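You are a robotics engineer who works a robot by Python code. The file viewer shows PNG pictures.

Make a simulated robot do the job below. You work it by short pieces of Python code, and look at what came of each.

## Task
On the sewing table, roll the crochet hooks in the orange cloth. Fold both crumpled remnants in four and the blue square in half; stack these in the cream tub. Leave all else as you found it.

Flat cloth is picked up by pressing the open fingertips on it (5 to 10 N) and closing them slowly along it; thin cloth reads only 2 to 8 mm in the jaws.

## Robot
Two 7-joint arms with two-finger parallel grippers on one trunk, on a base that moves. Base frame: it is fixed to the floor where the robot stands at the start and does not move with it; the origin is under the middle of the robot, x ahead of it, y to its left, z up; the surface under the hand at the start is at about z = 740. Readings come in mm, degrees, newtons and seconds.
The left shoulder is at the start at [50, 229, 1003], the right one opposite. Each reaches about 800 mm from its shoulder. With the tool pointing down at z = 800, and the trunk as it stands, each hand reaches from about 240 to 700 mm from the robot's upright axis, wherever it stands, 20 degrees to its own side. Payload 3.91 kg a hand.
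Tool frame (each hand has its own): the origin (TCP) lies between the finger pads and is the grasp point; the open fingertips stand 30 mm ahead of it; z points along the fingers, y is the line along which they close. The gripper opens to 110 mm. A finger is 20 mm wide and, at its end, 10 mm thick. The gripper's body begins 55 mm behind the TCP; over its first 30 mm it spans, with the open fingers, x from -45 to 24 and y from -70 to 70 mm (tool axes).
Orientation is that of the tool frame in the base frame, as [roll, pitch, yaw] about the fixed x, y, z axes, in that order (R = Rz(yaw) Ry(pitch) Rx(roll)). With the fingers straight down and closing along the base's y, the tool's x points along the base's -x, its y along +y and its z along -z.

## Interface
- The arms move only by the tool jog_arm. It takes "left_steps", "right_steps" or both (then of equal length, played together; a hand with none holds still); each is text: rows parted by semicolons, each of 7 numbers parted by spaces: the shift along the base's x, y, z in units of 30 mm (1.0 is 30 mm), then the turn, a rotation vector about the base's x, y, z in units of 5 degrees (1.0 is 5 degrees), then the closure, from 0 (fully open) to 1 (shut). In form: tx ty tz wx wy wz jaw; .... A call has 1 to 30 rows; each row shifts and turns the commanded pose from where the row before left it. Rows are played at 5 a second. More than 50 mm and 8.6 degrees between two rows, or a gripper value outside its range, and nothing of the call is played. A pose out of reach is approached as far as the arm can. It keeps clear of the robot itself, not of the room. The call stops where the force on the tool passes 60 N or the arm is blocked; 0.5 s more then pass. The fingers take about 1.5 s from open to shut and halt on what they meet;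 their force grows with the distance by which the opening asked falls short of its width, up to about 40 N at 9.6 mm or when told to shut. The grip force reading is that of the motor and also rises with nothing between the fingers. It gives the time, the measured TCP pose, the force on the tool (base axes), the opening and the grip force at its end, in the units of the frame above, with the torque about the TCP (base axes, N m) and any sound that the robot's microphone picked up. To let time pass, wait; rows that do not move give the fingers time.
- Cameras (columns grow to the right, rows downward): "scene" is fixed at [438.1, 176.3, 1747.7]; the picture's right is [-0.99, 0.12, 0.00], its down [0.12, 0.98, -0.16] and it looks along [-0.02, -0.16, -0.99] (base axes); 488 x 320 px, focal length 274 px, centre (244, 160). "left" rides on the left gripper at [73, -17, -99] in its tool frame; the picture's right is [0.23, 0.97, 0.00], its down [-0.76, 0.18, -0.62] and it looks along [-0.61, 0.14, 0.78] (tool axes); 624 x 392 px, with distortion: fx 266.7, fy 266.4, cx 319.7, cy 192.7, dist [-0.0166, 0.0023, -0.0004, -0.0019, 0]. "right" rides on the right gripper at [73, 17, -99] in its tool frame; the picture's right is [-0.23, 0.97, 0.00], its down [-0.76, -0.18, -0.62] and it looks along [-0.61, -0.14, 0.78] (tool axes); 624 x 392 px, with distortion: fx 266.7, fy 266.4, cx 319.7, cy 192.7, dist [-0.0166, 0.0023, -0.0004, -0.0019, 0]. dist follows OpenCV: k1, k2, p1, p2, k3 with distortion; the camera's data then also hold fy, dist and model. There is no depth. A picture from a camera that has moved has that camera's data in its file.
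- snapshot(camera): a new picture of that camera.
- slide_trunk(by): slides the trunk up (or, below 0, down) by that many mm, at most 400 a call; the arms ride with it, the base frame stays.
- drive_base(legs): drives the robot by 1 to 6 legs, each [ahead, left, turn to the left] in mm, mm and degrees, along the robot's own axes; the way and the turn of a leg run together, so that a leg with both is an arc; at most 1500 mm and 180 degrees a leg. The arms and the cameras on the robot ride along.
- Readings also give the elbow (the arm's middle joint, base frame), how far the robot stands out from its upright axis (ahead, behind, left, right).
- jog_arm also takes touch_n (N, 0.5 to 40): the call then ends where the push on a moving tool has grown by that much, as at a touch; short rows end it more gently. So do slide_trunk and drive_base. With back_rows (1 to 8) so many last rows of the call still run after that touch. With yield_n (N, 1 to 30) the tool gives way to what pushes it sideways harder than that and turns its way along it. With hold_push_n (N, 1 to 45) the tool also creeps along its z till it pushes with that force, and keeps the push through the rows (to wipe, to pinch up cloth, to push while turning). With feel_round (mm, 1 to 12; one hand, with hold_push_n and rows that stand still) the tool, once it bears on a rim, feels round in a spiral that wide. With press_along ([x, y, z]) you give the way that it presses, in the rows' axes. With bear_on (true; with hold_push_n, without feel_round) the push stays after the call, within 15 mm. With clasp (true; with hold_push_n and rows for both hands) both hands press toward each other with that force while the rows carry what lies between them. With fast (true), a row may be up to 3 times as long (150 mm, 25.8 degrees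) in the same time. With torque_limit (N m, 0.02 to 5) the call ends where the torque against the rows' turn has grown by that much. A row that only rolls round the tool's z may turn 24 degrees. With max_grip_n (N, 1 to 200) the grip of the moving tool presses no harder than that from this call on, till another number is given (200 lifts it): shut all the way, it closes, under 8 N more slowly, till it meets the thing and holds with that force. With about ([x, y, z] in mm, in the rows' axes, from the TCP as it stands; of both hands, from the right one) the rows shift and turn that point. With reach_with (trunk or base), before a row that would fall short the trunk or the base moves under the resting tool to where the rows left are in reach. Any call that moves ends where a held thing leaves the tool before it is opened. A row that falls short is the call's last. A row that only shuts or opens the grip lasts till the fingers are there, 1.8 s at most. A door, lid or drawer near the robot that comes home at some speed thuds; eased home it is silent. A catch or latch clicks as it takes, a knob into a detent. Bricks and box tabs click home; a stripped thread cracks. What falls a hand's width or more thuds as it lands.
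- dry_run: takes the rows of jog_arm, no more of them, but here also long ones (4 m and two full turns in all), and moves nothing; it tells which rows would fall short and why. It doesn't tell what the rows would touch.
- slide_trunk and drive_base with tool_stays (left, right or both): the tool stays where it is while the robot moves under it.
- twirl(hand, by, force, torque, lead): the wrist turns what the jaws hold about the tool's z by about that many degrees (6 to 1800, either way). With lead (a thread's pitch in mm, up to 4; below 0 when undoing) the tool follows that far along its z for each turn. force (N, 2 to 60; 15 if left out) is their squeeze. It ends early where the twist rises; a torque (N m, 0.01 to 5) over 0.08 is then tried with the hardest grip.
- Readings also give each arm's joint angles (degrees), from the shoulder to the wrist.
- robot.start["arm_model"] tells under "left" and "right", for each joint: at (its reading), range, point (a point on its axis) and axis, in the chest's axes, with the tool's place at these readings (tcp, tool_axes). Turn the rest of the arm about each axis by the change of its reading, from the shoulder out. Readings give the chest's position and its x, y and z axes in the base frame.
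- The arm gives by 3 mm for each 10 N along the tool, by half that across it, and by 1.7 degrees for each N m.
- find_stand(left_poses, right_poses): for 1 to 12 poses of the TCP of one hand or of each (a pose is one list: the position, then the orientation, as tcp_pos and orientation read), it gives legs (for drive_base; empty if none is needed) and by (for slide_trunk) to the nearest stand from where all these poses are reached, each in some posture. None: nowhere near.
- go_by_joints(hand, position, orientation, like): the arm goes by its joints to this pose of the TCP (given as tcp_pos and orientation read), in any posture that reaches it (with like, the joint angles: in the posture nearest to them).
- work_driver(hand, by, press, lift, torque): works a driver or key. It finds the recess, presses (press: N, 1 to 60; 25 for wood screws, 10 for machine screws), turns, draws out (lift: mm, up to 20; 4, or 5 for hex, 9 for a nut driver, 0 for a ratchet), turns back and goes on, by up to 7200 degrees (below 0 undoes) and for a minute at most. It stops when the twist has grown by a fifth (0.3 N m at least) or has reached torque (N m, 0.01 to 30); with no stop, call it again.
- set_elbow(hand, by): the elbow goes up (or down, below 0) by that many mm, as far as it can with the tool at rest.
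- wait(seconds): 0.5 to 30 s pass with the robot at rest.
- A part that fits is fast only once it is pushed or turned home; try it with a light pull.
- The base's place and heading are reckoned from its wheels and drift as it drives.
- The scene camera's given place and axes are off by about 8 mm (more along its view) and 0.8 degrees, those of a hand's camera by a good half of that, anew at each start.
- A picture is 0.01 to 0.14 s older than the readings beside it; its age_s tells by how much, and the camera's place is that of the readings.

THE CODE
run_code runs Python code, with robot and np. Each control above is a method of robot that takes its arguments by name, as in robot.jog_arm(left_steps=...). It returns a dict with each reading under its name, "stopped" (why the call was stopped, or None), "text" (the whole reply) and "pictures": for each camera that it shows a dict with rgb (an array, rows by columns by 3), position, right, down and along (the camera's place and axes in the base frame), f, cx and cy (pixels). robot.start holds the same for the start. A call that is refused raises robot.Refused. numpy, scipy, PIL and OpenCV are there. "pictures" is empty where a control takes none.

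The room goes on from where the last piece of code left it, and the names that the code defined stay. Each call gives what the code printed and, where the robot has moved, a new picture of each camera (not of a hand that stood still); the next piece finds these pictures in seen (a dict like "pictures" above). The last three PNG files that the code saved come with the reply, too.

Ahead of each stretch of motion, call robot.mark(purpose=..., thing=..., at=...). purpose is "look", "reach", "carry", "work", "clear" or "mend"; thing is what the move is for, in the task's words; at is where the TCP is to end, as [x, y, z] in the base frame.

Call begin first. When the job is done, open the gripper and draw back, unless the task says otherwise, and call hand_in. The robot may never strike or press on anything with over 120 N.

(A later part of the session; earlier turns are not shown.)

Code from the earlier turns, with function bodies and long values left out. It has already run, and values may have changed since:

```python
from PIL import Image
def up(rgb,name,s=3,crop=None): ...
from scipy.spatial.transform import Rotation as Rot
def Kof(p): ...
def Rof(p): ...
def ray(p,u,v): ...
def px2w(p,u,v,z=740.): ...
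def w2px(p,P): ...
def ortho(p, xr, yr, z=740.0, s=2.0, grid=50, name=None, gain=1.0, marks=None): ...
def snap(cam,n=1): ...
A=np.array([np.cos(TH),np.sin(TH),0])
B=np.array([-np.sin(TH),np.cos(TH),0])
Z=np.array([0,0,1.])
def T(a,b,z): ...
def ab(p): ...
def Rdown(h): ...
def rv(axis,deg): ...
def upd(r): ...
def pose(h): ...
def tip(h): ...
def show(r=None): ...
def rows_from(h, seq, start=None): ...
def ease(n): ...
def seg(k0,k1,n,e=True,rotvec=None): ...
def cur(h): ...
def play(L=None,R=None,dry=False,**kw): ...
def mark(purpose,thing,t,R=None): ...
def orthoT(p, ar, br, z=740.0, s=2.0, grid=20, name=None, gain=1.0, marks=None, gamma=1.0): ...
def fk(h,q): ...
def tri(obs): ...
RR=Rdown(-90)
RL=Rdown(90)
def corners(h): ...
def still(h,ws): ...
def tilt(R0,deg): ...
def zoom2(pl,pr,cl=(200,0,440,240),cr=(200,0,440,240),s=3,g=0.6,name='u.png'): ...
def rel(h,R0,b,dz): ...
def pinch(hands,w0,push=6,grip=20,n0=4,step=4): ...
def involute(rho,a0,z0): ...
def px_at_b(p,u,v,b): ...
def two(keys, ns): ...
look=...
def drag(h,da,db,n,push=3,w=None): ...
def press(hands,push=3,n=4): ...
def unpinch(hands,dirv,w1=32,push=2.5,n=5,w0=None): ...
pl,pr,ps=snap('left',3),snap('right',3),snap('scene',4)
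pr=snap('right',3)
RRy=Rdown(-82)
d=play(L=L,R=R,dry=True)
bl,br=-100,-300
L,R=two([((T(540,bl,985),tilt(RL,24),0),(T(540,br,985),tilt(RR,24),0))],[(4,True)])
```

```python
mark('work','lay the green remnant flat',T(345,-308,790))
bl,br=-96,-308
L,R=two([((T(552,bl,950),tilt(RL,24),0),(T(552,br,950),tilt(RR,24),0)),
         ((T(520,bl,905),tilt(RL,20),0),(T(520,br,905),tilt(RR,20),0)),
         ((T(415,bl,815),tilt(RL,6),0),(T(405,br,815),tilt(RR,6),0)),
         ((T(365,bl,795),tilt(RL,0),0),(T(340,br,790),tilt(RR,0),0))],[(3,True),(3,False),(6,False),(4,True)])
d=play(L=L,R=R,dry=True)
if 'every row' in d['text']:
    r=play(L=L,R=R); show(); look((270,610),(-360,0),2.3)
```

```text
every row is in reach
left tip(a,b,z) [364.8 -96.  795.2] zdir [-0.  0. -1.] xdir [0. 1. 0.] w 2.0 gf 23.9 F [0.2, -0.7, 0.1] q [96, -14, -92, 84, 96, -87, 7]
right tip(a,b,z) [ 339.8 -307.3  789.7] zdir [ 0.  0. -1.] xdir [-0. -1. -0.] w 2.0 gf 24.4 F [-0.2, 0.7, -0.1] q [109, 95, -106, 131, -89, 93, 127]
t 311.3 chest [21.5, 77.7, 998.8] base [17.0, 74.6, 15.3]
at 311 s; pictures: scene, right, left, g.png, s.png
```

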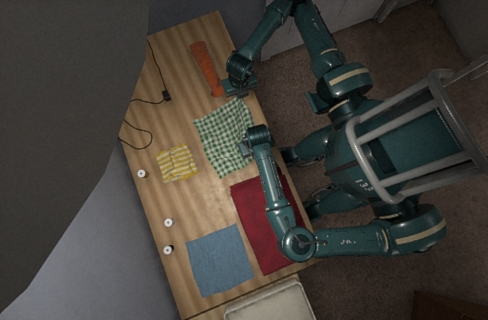

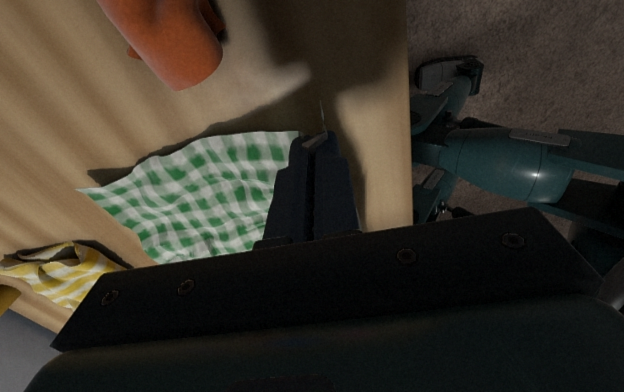

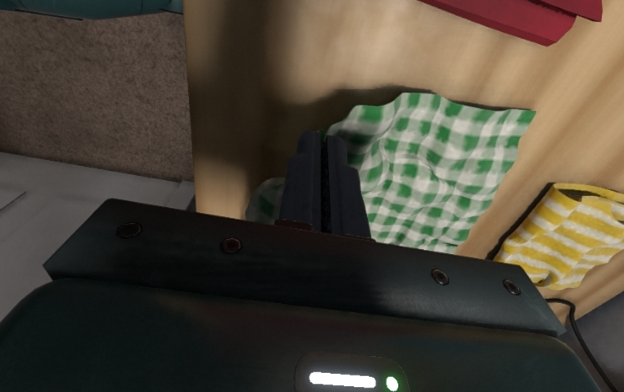

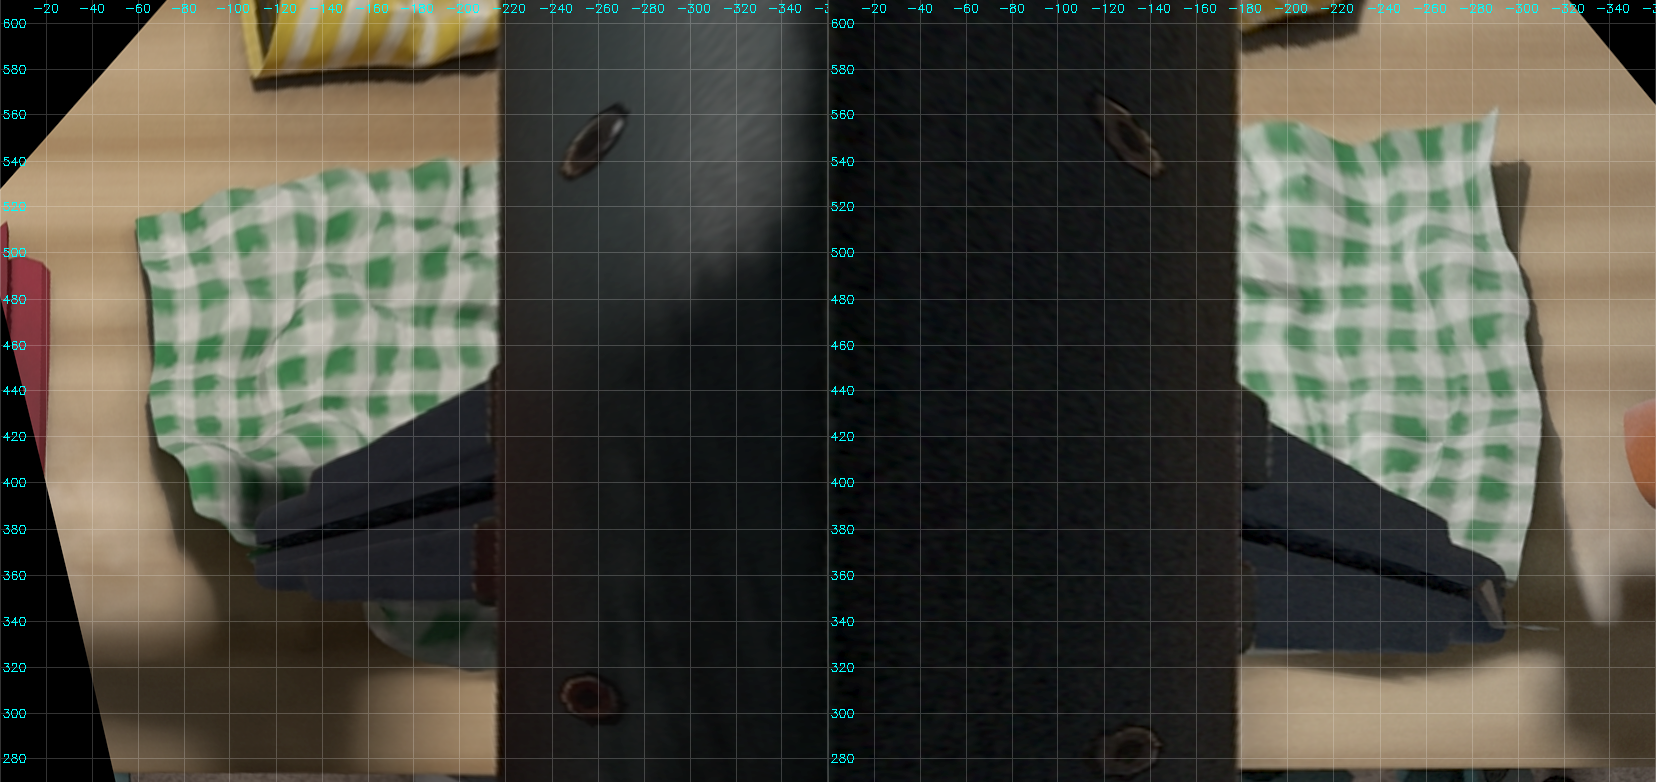

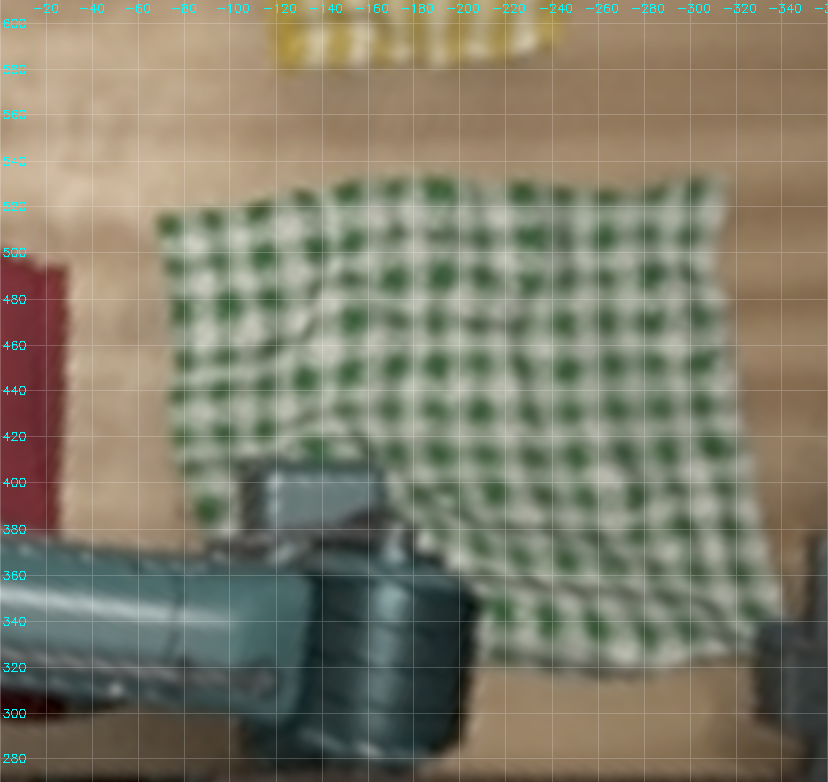

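```python
import inspect
print([ (h,ab(tip(h)).round(1)) for h in ('left','right')])
```

```text
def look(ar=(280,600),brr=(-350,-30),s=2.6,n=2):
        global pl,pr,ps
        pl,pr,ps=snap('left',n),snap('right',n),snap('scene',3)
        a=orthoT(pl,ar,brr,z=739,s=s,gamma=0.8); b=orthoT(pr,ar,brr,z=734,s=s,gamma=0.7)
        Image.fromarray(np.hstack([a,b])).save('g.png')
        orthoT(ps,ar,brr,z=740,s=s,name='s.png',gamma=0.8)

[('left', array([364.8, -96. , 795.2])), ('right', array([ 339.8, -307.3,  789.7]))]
at 311 s; pictures: none, as the robot has not moved
```

```python
look((260,600),(-380,0),2.2)
Image.fromarray(np.vstack([pl['rgb'],pr['rgb']])).resize((936,1176),Image.BICUBIC).save('w1.png')
```

```text
at 311 s; pictures: g.png, s.png, w1.png
```

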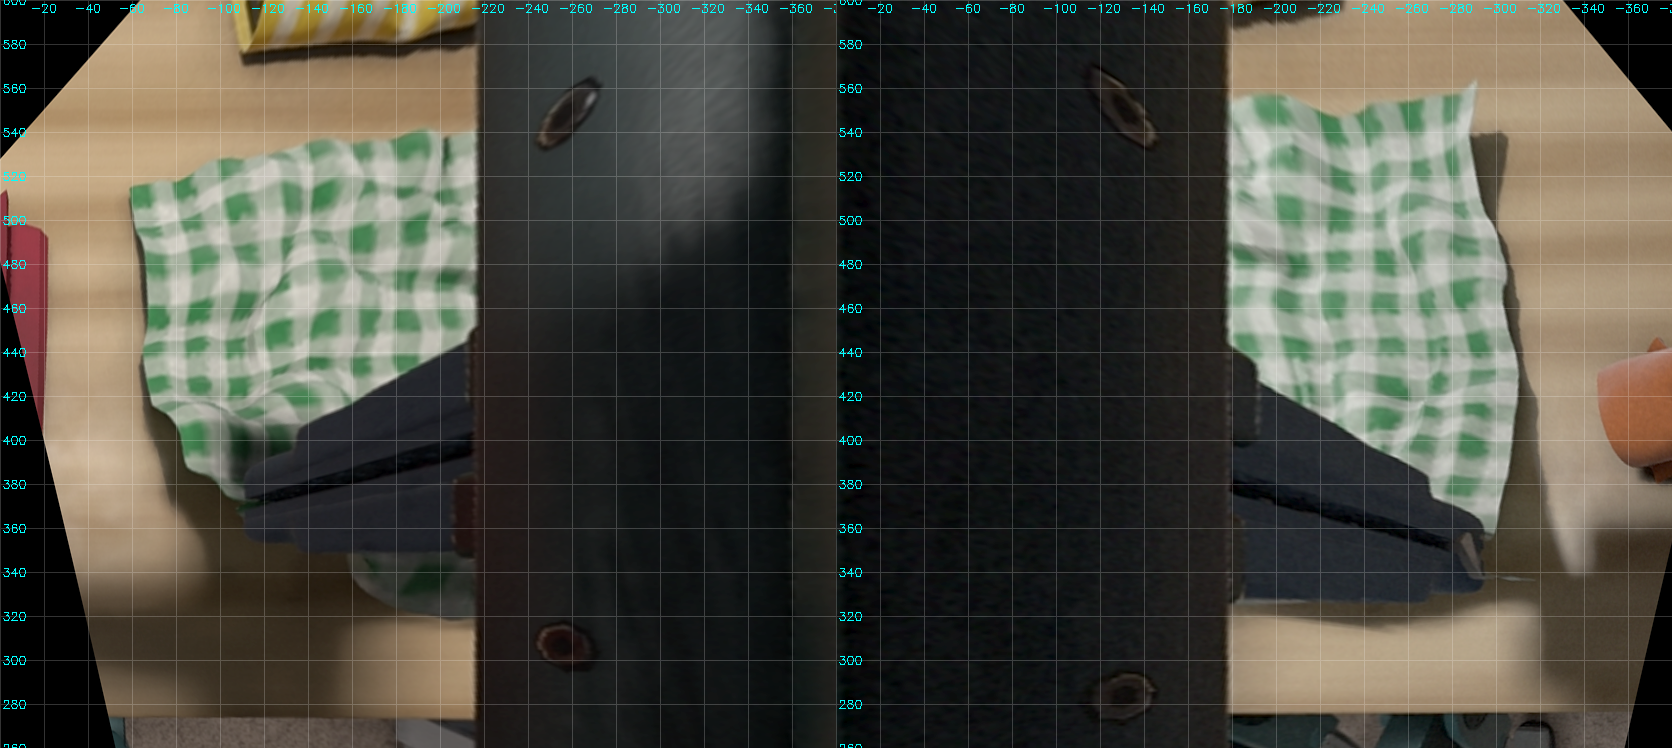

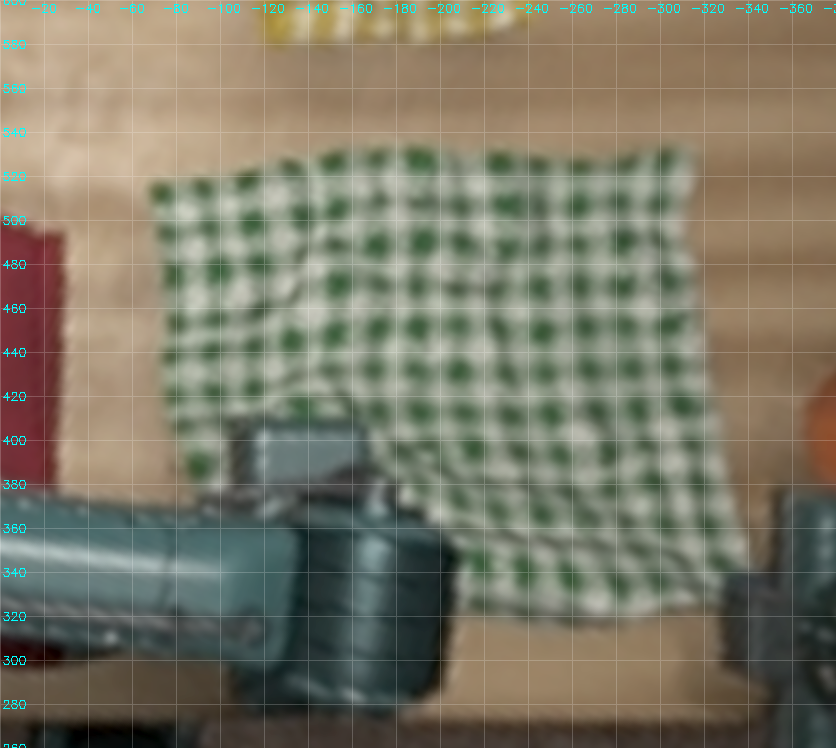

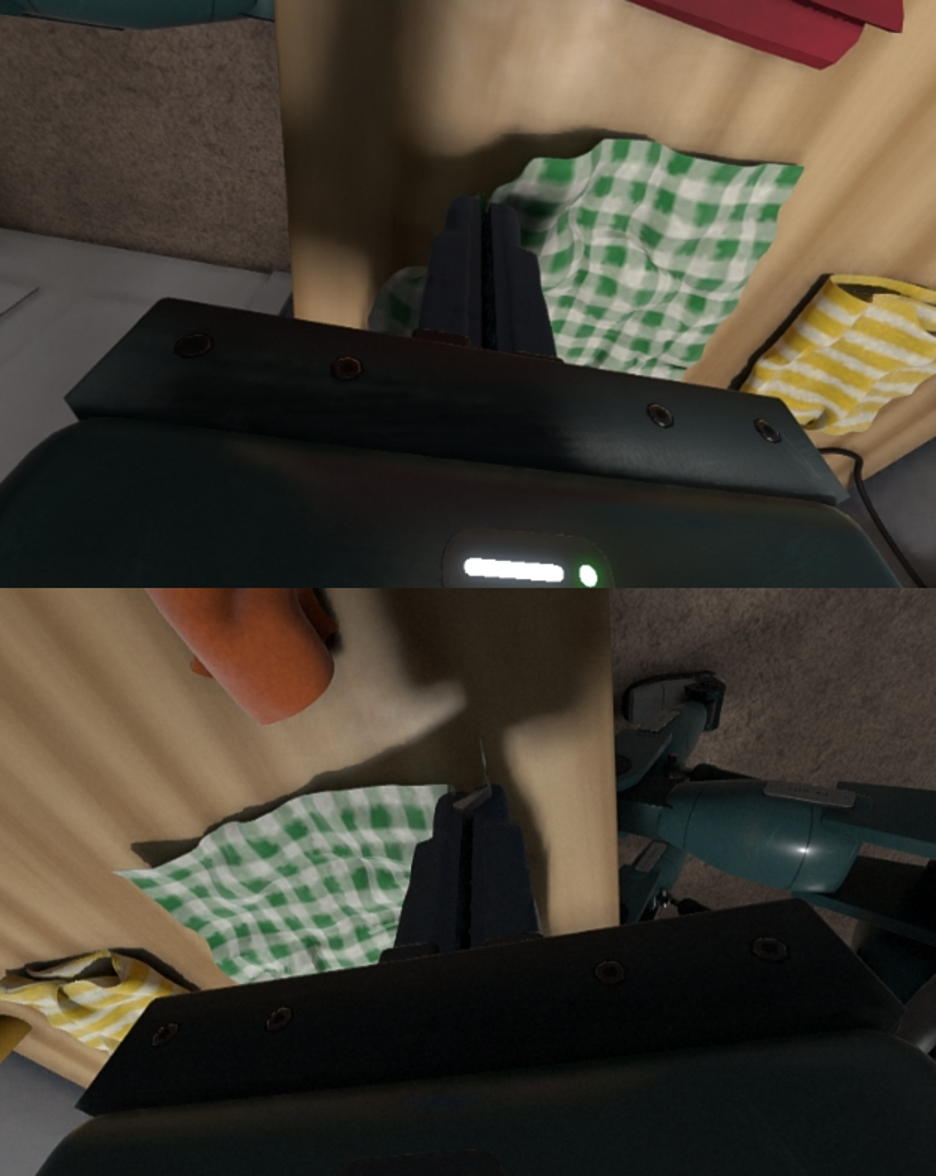

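```python
tl=T(368,-98,825); tr=T(318,-296,746)
mark('work','green remnant',tl)
L,R=two([((tl,RL,0),(tr,RR,0))],[(6,True)])
r=play(L=L,R=R); show(r)
look((260,600),(-380,0),2.2)
Image.fromarray(np.vstack([pl['rgb'],pr['rgb']])).resize((936,1176),Image.BICUBIC).save('w1.png')
```

```text
left tip(a,b,z) [367.7 -98.4 824.6] zdir [ 0.01 -0.   -1.  ] xdir [ 0.  1. -0.] w 2.0 gf 24.5 F [0.2, -2.3, -0.9] q [98, -15, -89, 82, 98, -90, 6]
right tip(a,b,z) [ 318.2 -295.2  747. ] zdir [ 0.  0. -1.] xdir [ 0.01 -1.    0.  ] w 2.0 gf 24.2 F [-0.7, 2.1, 4.5] q [108, 98, -114, 136, -96, 87, 129]
t 312.9 chest [21.1, 78.2, 998.0] base [17.0, 74.6, 15.3]
at 313 s; pictures: scene, right, left, g.png, s.png, w1.png
```

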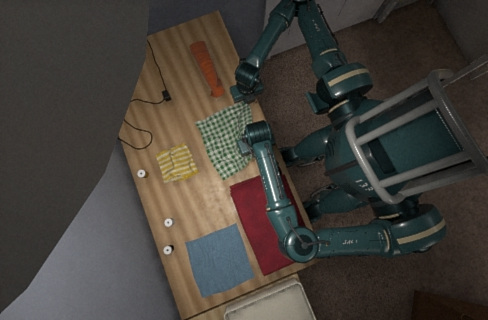

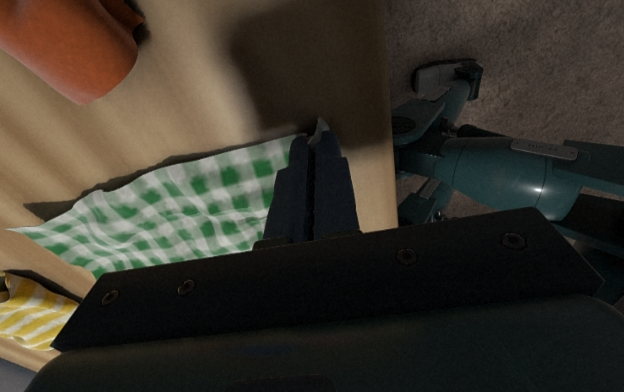

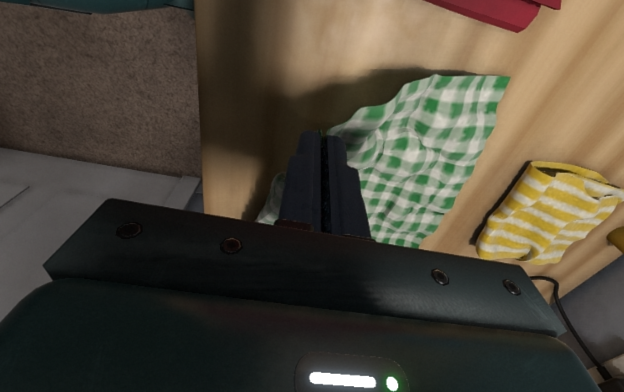

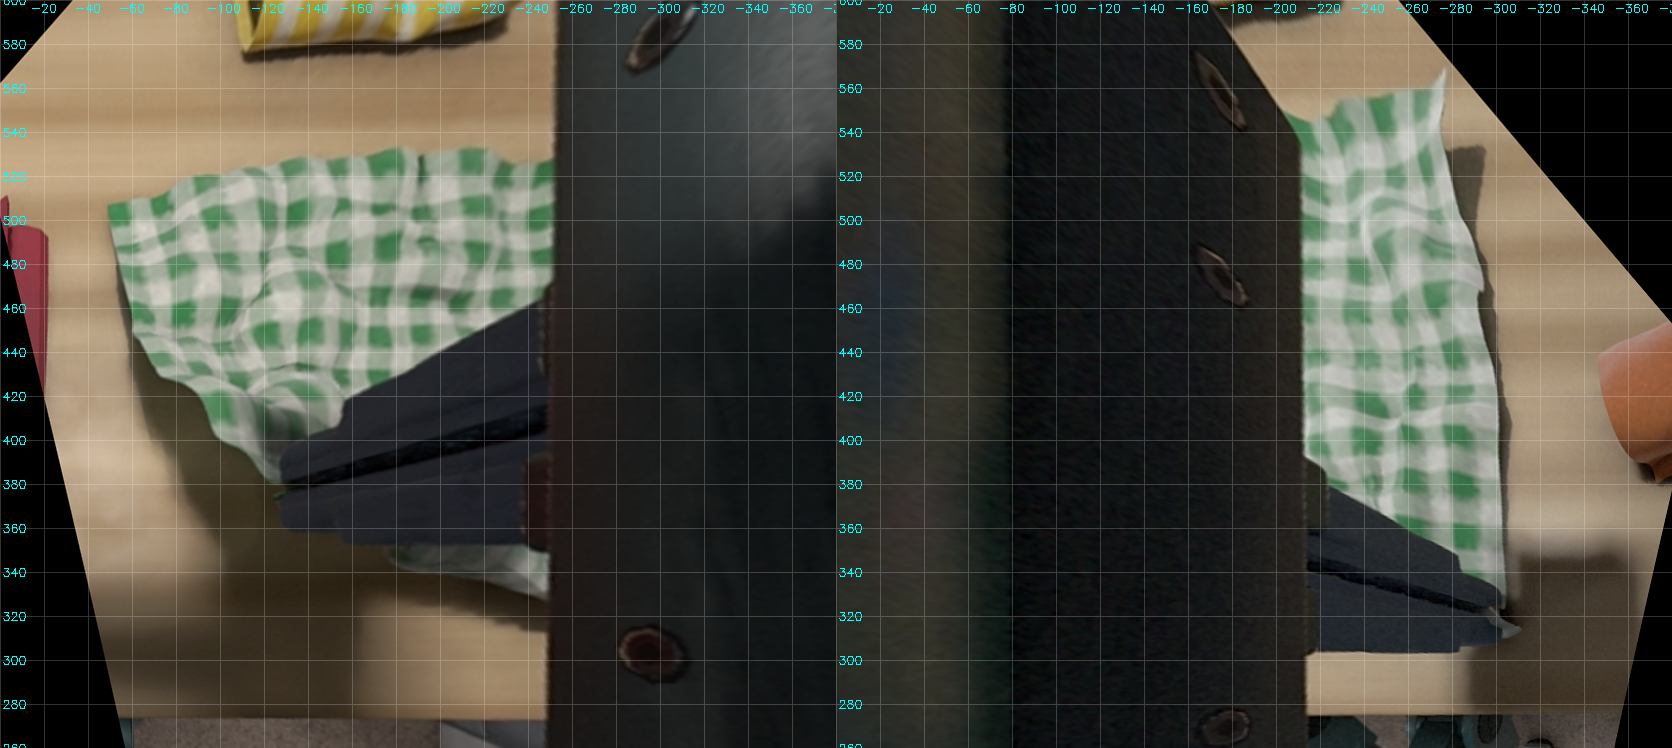

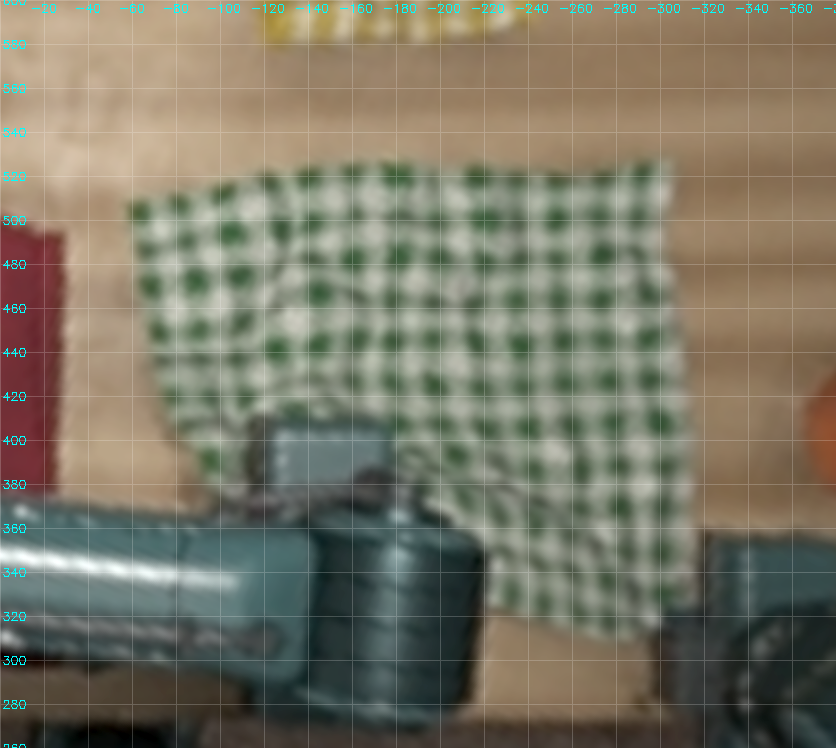

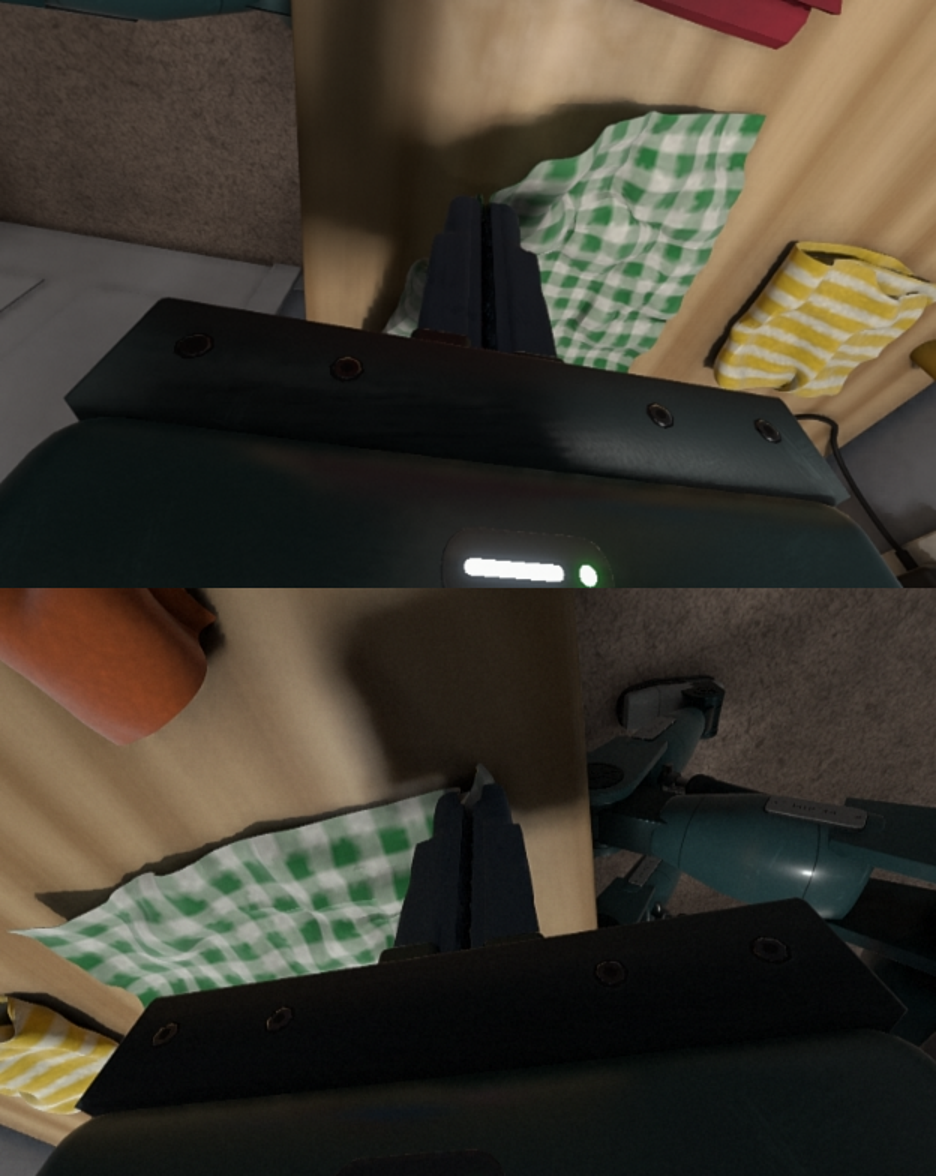

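```python
def lean(R0,heading,deg):
    d=np.cos(np.radians(heading))*A+np.sin(np.radians(heading))*B   # fingertips lean toward d
    ax=np.cross(-Z,d)
    return Rot.from_rotvec(ax/np.linalg.norm(ax)*np.radians(deg))*R0
Rk=lean(Rdown(-125),55,15)
print(Rk.apply([0,0,1])@A,Rk.apply([0,0,1])@B)
k0=cur('right')
k1=(T(318,-296,750),RR,26)
k2=(T(316,-296,775),RR,26)
k3=(T(322,-245,795),Rk,10)
Rr=seg(k0,k1,3)+seg(k1,k2,2,e=False)+seg(k2,k3,8)
play(R=Rr,dry=True)
print(robot.start['arm_model']['right'])
```

```text
0.14845250554968437 0.21201214989665468
every row is in reach
{'at': [113.44, 66.52, -94.72, 128.77, -71.98, 97.26, -117.08], 'range': [[-66.0, 170.0], [-23.0, 147.0], [-147.0, 147.0], [2.0, 144.0], [-164.0, 164.0], [-115.0, 115.0], [-172.0, 172.0]], 'point': [[50.0, -164.6, 0.0], [50.0, -229.0, 0.0], [84.0, -314.3, 14.7], [180.7, -505.4, 54.9], [240.6, -429.9, 73.0], [332.5, -249.6, 98.6], [332.3, -249.5, 43.6]], 'axis': [[0.0, -1.0, 0.0], [0.3977, 0.0, -0.9175], [0.3655, -0.9172, 0.1584], [-0.3272, 0.0327, 0.9444], [0.4506, 0.8839, 0.1255], [-0.8911, 0.4538, 0.003], [-0.0031, 0.0005, -1.0]], 'slides': [False, False, False, False, False, False, False], 'tcp': [331.9, -249.5, -91.4], 'tool_axes': [[-1.0, -0.0017, 0.0031], [-0.0017, 1.0, 0.0005], [-0.0031, 0.0005, -1.0]]}
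at 313 s; pictures: scene
```

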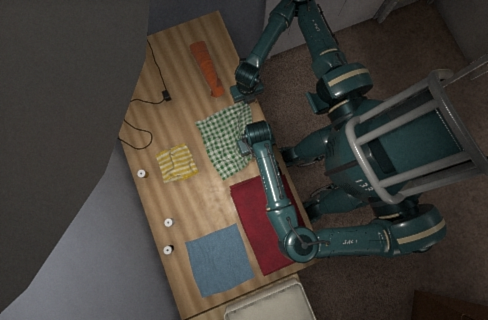

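```python
mark('reach','green remnant near-left corner',k3[0],Rk)
r=play(R=Rr); show(r)
look((260,600),(-380,0),2.2)
Image.fromarray((255*(pr['rgb']/255.)**0.7).astype(np.uint8)).resize((1248,784),Image.BICUBIC).save('w1.png')
```

```text
left tip(a,b,z) [367.9 -98.4 824.9] zdir [ 0.01 -0.   -1.  ] xdir [ 0.  1. -0.] w 2.0 gf 23.9 F [0.2, -0.1, 0.0] q [98, -15, -89, 82, 98, -90, 7]
right tip(a,b,z) [ 321.7 -246.2  794.1] zdir [ 0.15  0.21 -0.97] xdir [-0.56 -0.79 -0.26] w 10.4 gf 0.0 F [-0.6, 0.2, -0.2] q [114, 104, -109, 142, -86, 82, 164]
t 317.5 chest [21.2, 77.8, 998.7] base [17.0, 74.5, 15.3]
at 318 s; pictures: scene, right, g.png, s.png, w1.png
```

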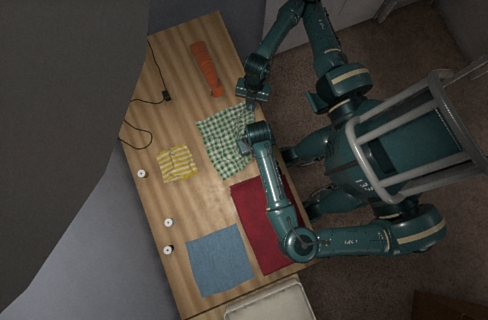

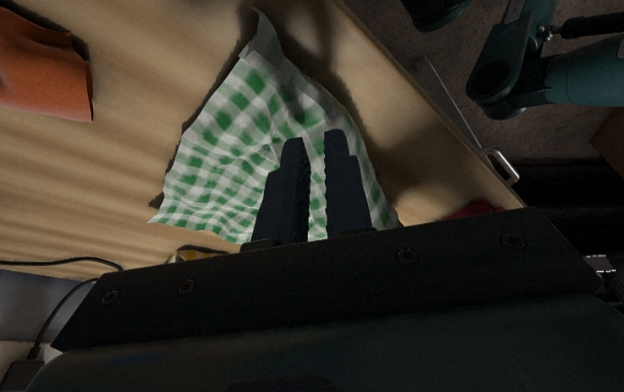

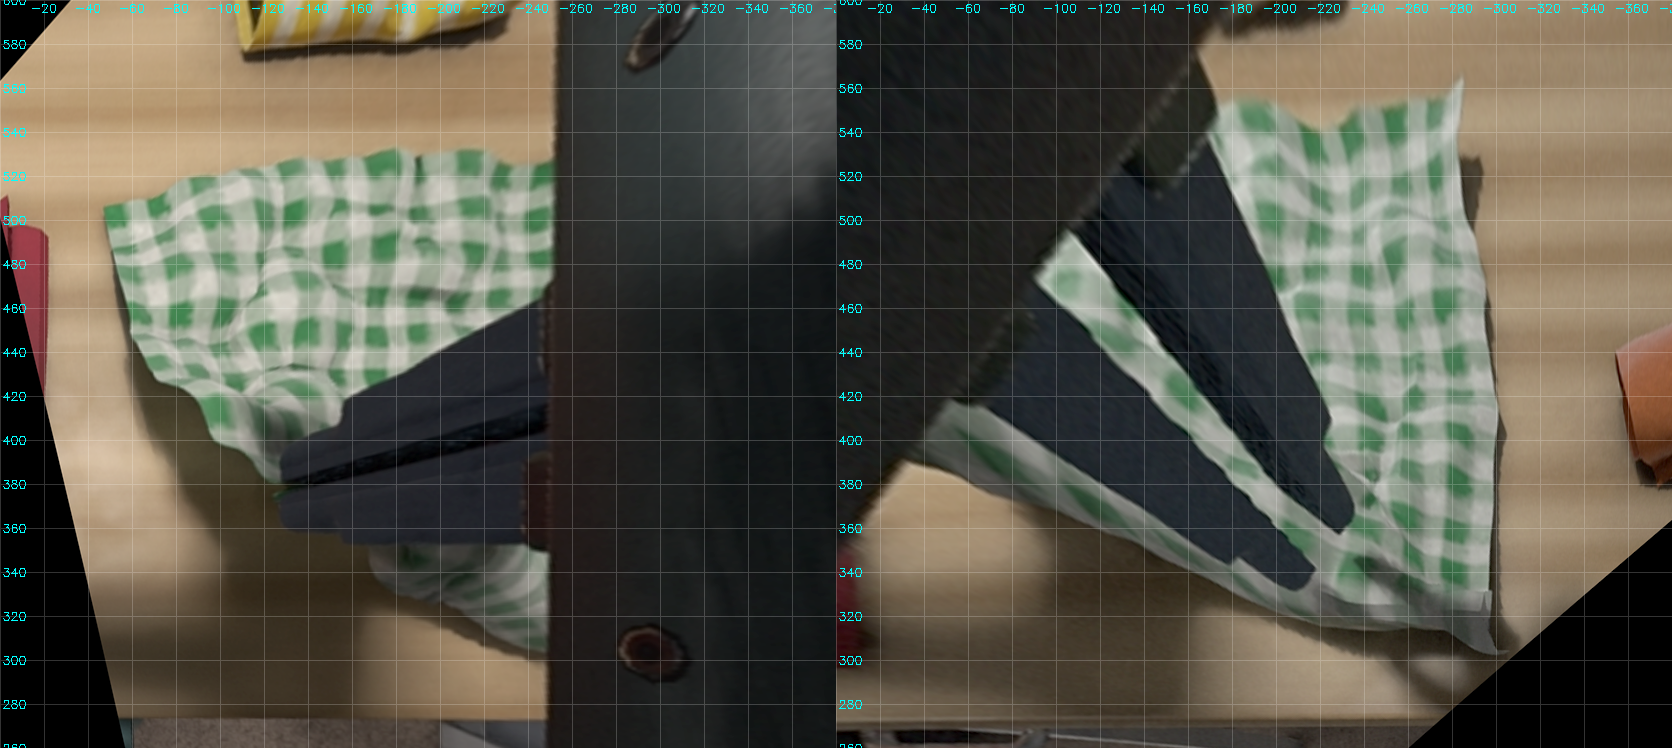

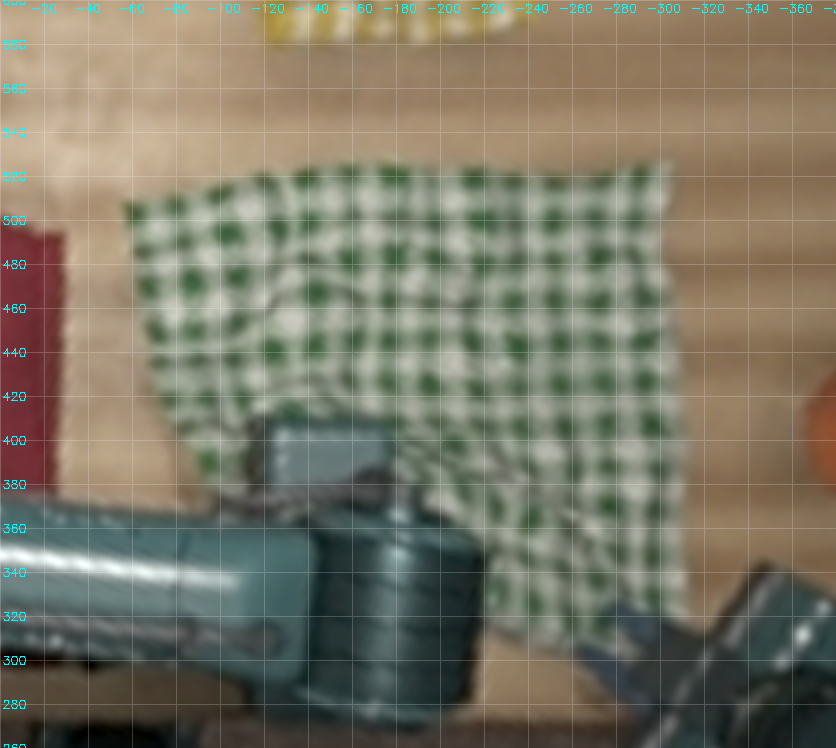

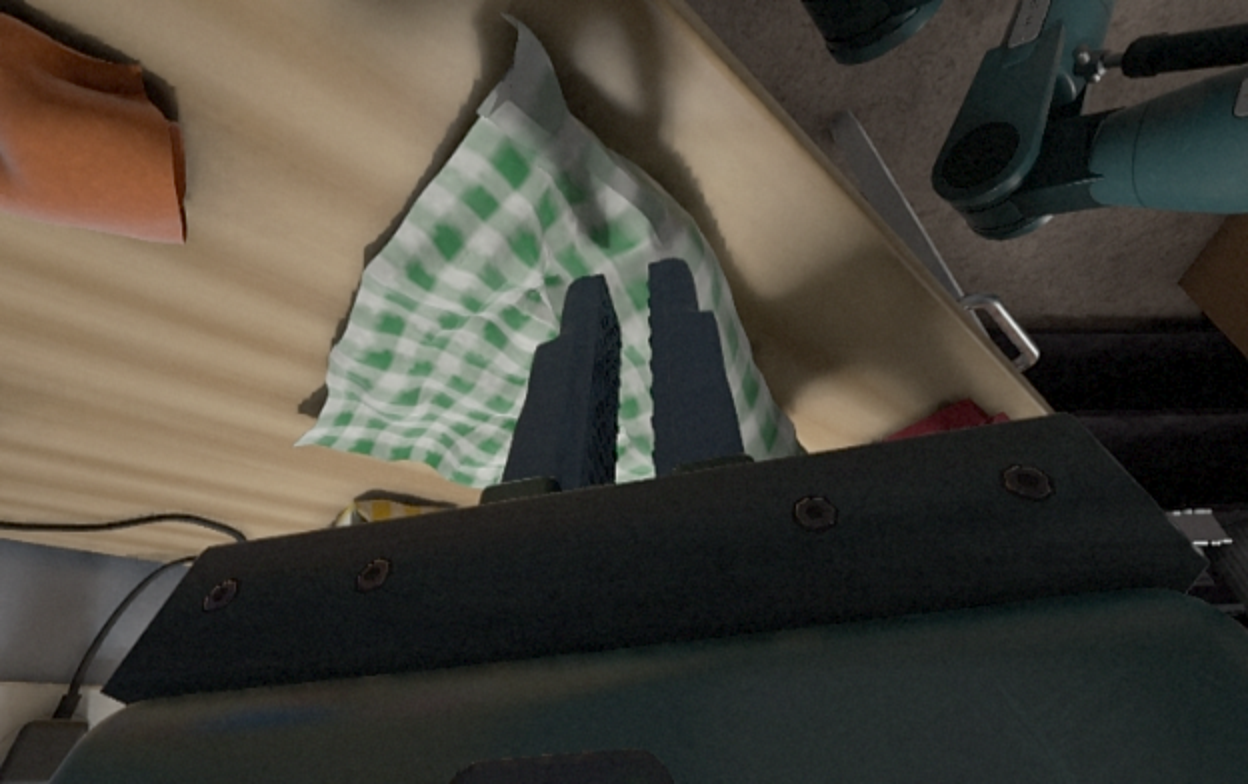

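```python
R1=tilt(RL,-12); R2=tilt(RL,-28)
k1=(T(405,-102,822),R1,0); k2=(T(438,-112,795),R2,0)
Ll=seg(cur('left'),k1,4,e=False)+seg(k1,k2,5,e=False)
play(L=Ll,dry=True)
mark('work','green remnant',k2[0],R2)
r=play(L=Ll); show(r)
look((260,600),(-380,0),2.2)
g=lambda p:(255*(p['rgb']/255.)**0.7).astype(np.uint8)
Image.fromarray(np.vstack([g(pl),g(pr)])).resize((936,1176),Image.BICUBIC).save('w1.png')
```

```text
left hand would fall short: row 8, 9 (row 8: joint 2 at its end (1 is at the shoulder); short by 9.0 mm and 3.0 degrees; no clear posture reaches the last pose from here; it does with the base 100.0 mm ahead and 0.0 to the left; it does with the tool turned by [-6.0, -13.0, 5.0] degrees about the base axes; with reach_with the robot looks for a place from which the rows are in reach)
left tip(a,b,z) [ 426.3 -107.7  804.8] zdir [-0.38 -0.   -0.93] xdir [-0.  1. -0.] w 2.0 gf 23.8 F [0.9, 0.4, -0.4] q [91, -24, -88, 42, 110, -100, -22]
right tip(a,b,z) [ 321.7 -246.2  794. ] zdir [ 0.15  0.21 -0.97] xdir [-0.56 -0.79 -0.26] w 10.4 gf 0.0 F [-0.7, 0.3, -0.2] q [114, 104, -109, 142, -86, 83, 164]
t 319.7 chest [21.5, 78.0, 997.2] base [17.0, 74.5, 15.3]
at 322 s; pictures: scene, left, g.png, s.png, w1.png
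```

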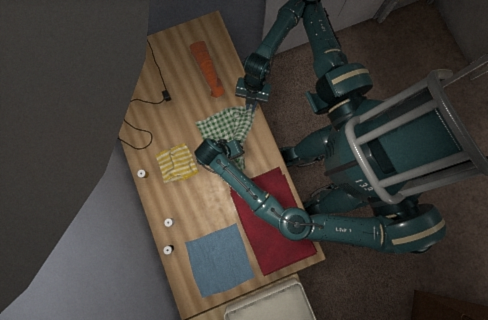

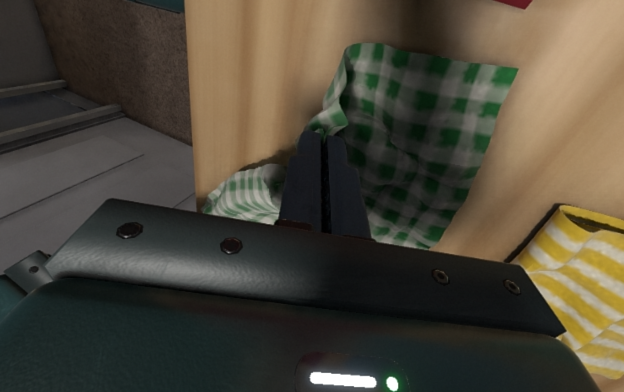

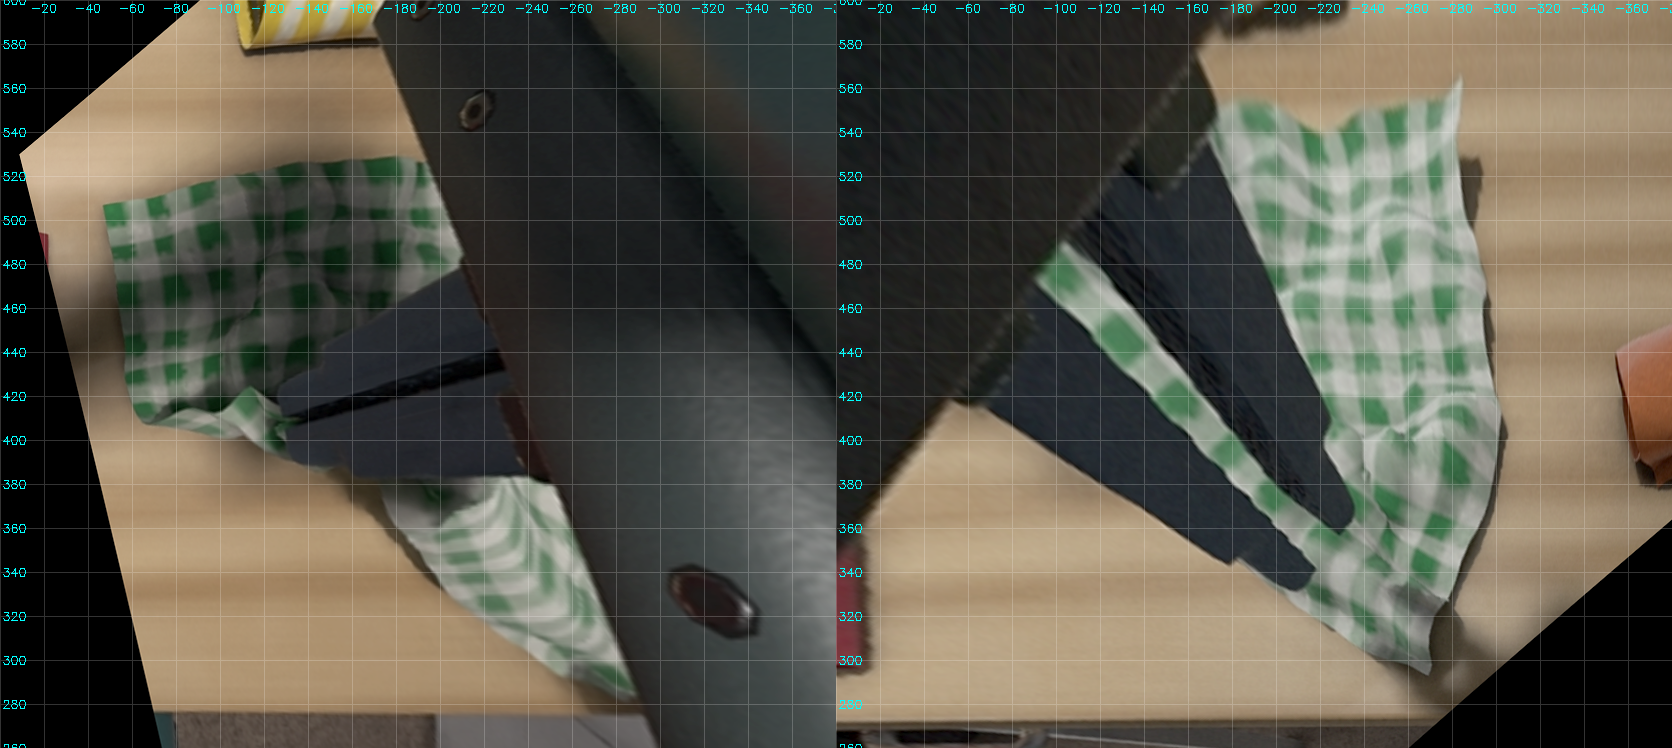

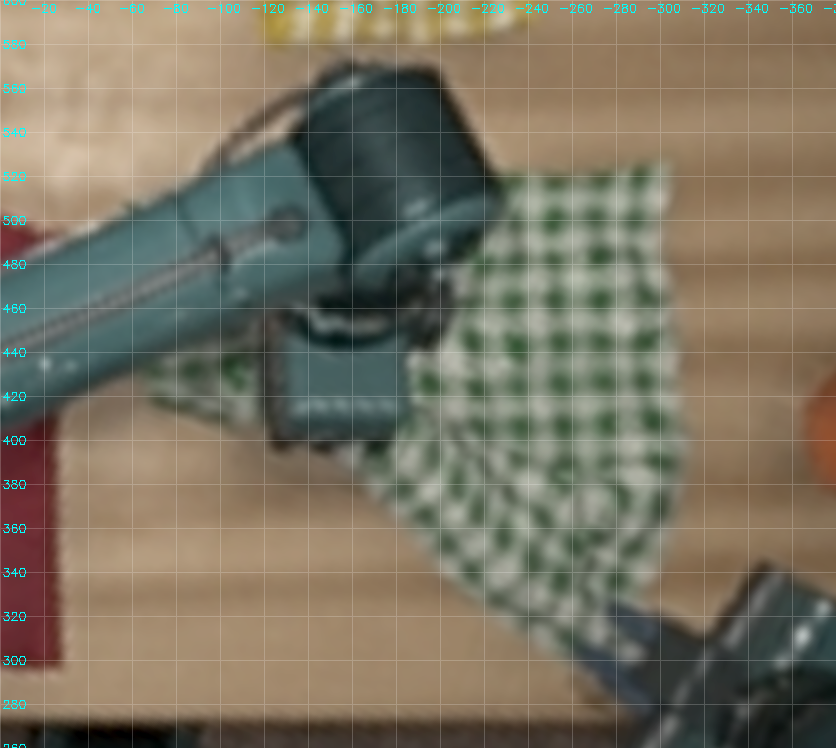

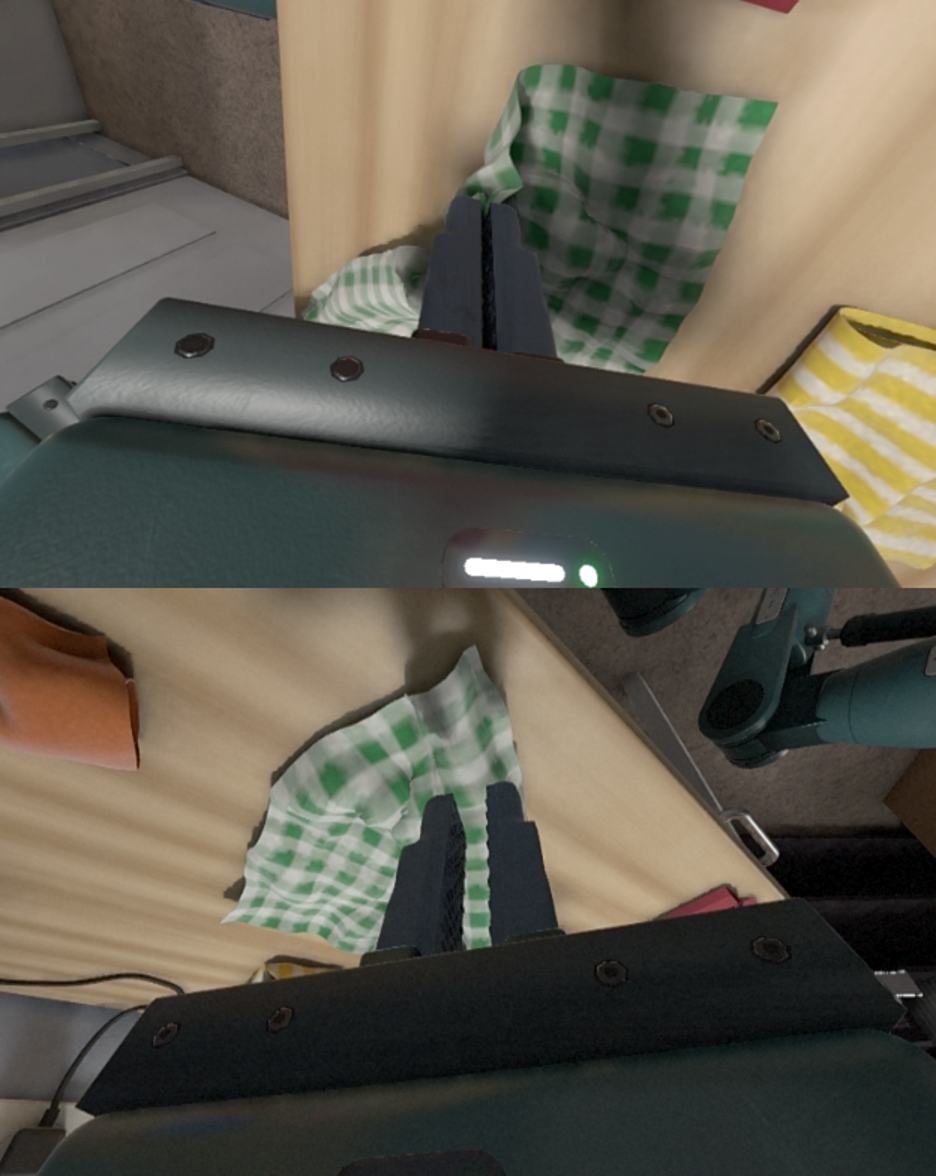

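```python
pl=snap('left',6)
im=(255*(pl['rgb']/255.)**0.65).astype(np.uint8)
Image.fromarray(im[20:250,180:440]).resize((1300,1150),Image.LANCZOS).save('w1.png')
```

```text
at 327 s; pictures: w1.png
```

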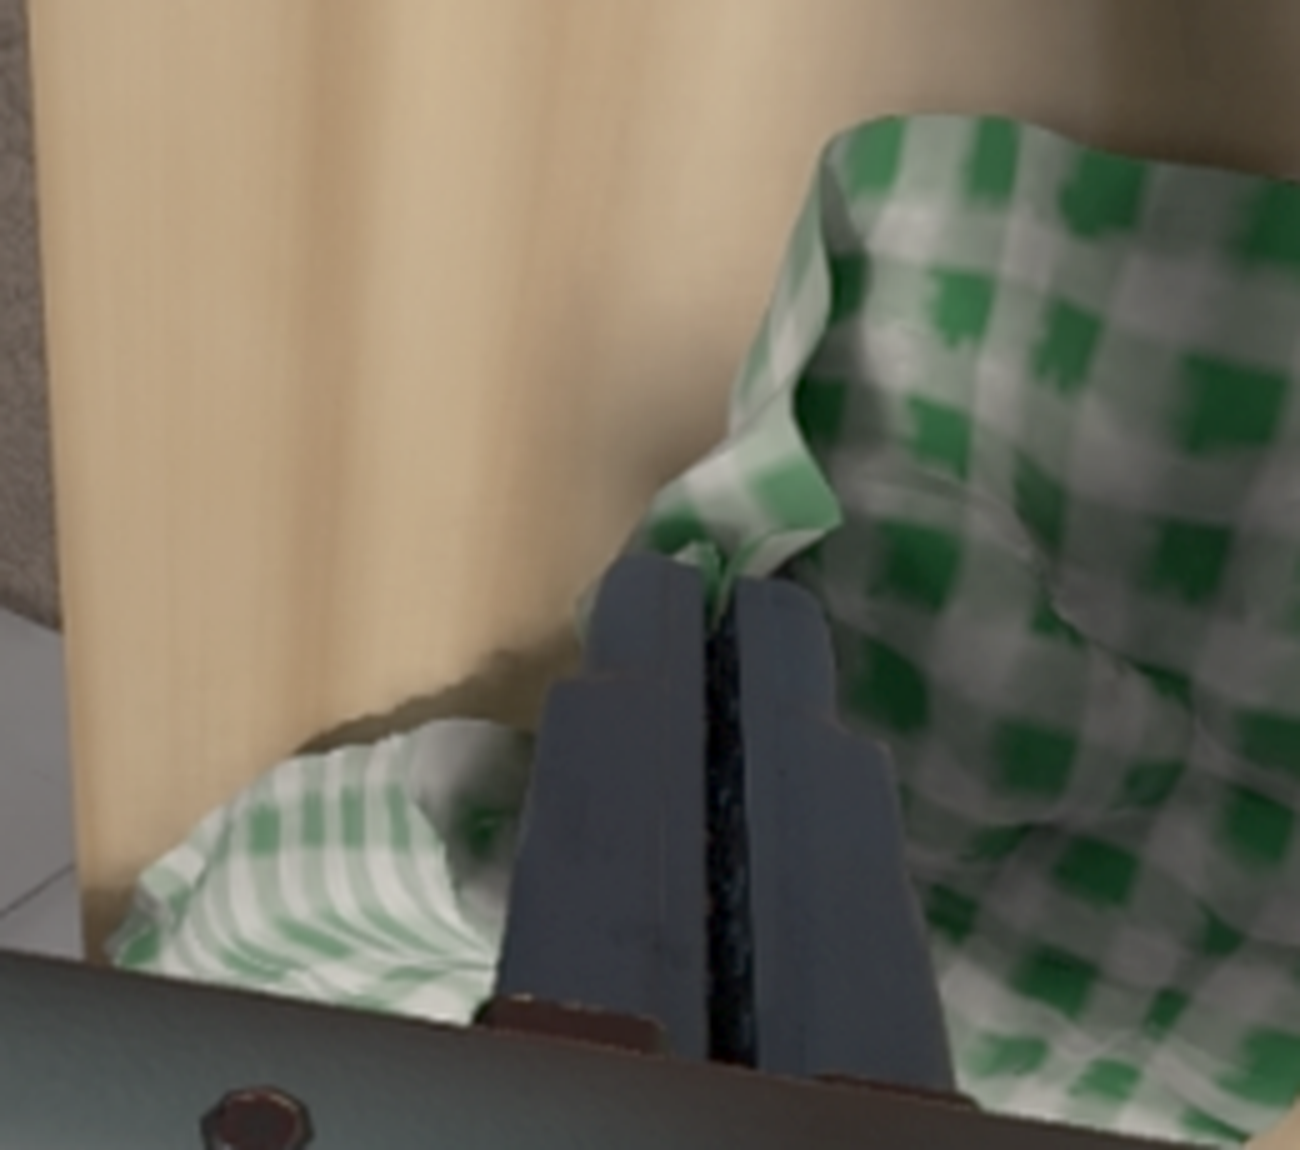

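```python
R2=tilt(RL,-4)
k2=(T(466,-108,772),R2,0)
Ll=seg(cur('left'),k2,7)
r=play(L=Ll,dry=True)
if 'every row' in r['text']:
    mark('work','green remnant',k2[0],R2)
    r=play(L=Ll); show(r)
    look((260,600),(-380,0),2.2)
    im=(255*(pl['rgb']/255.)**0.65).astype(np.uint8)
    Image.fromarray(im[0:260,130:500]).resize((1480,1040),Image.LANCZOS).save('w1.png')
```

```text
every row is in reach
left tip(a,b,z) [ 465.6 -108.1  771.7] zdir [-0.07  0.   -1.  ] xdir [-0.  1.  0.] w 2.0 gf 24.4 F [0.3, -0.4, 0.4] q [92, -21, -94, 53, 98, -89, -17]
right tip(a,b,z) [ 321.8 -246.2  794. ] zdir [ 0.15  0.21 -0.97] xdir [-0.56 -0.79 -0.26] w 10.4 gf 0.1 F [-0.6, 0.2, -0.4] q [114, 104, -109, 142, -86, 83, 164]
t 332.0 chest [21.6, 77.9, 997.2] base [17.0, 74.6, 15.3]
at 332 s; pictures: scene, left, g.png, s.png, w1.png
```

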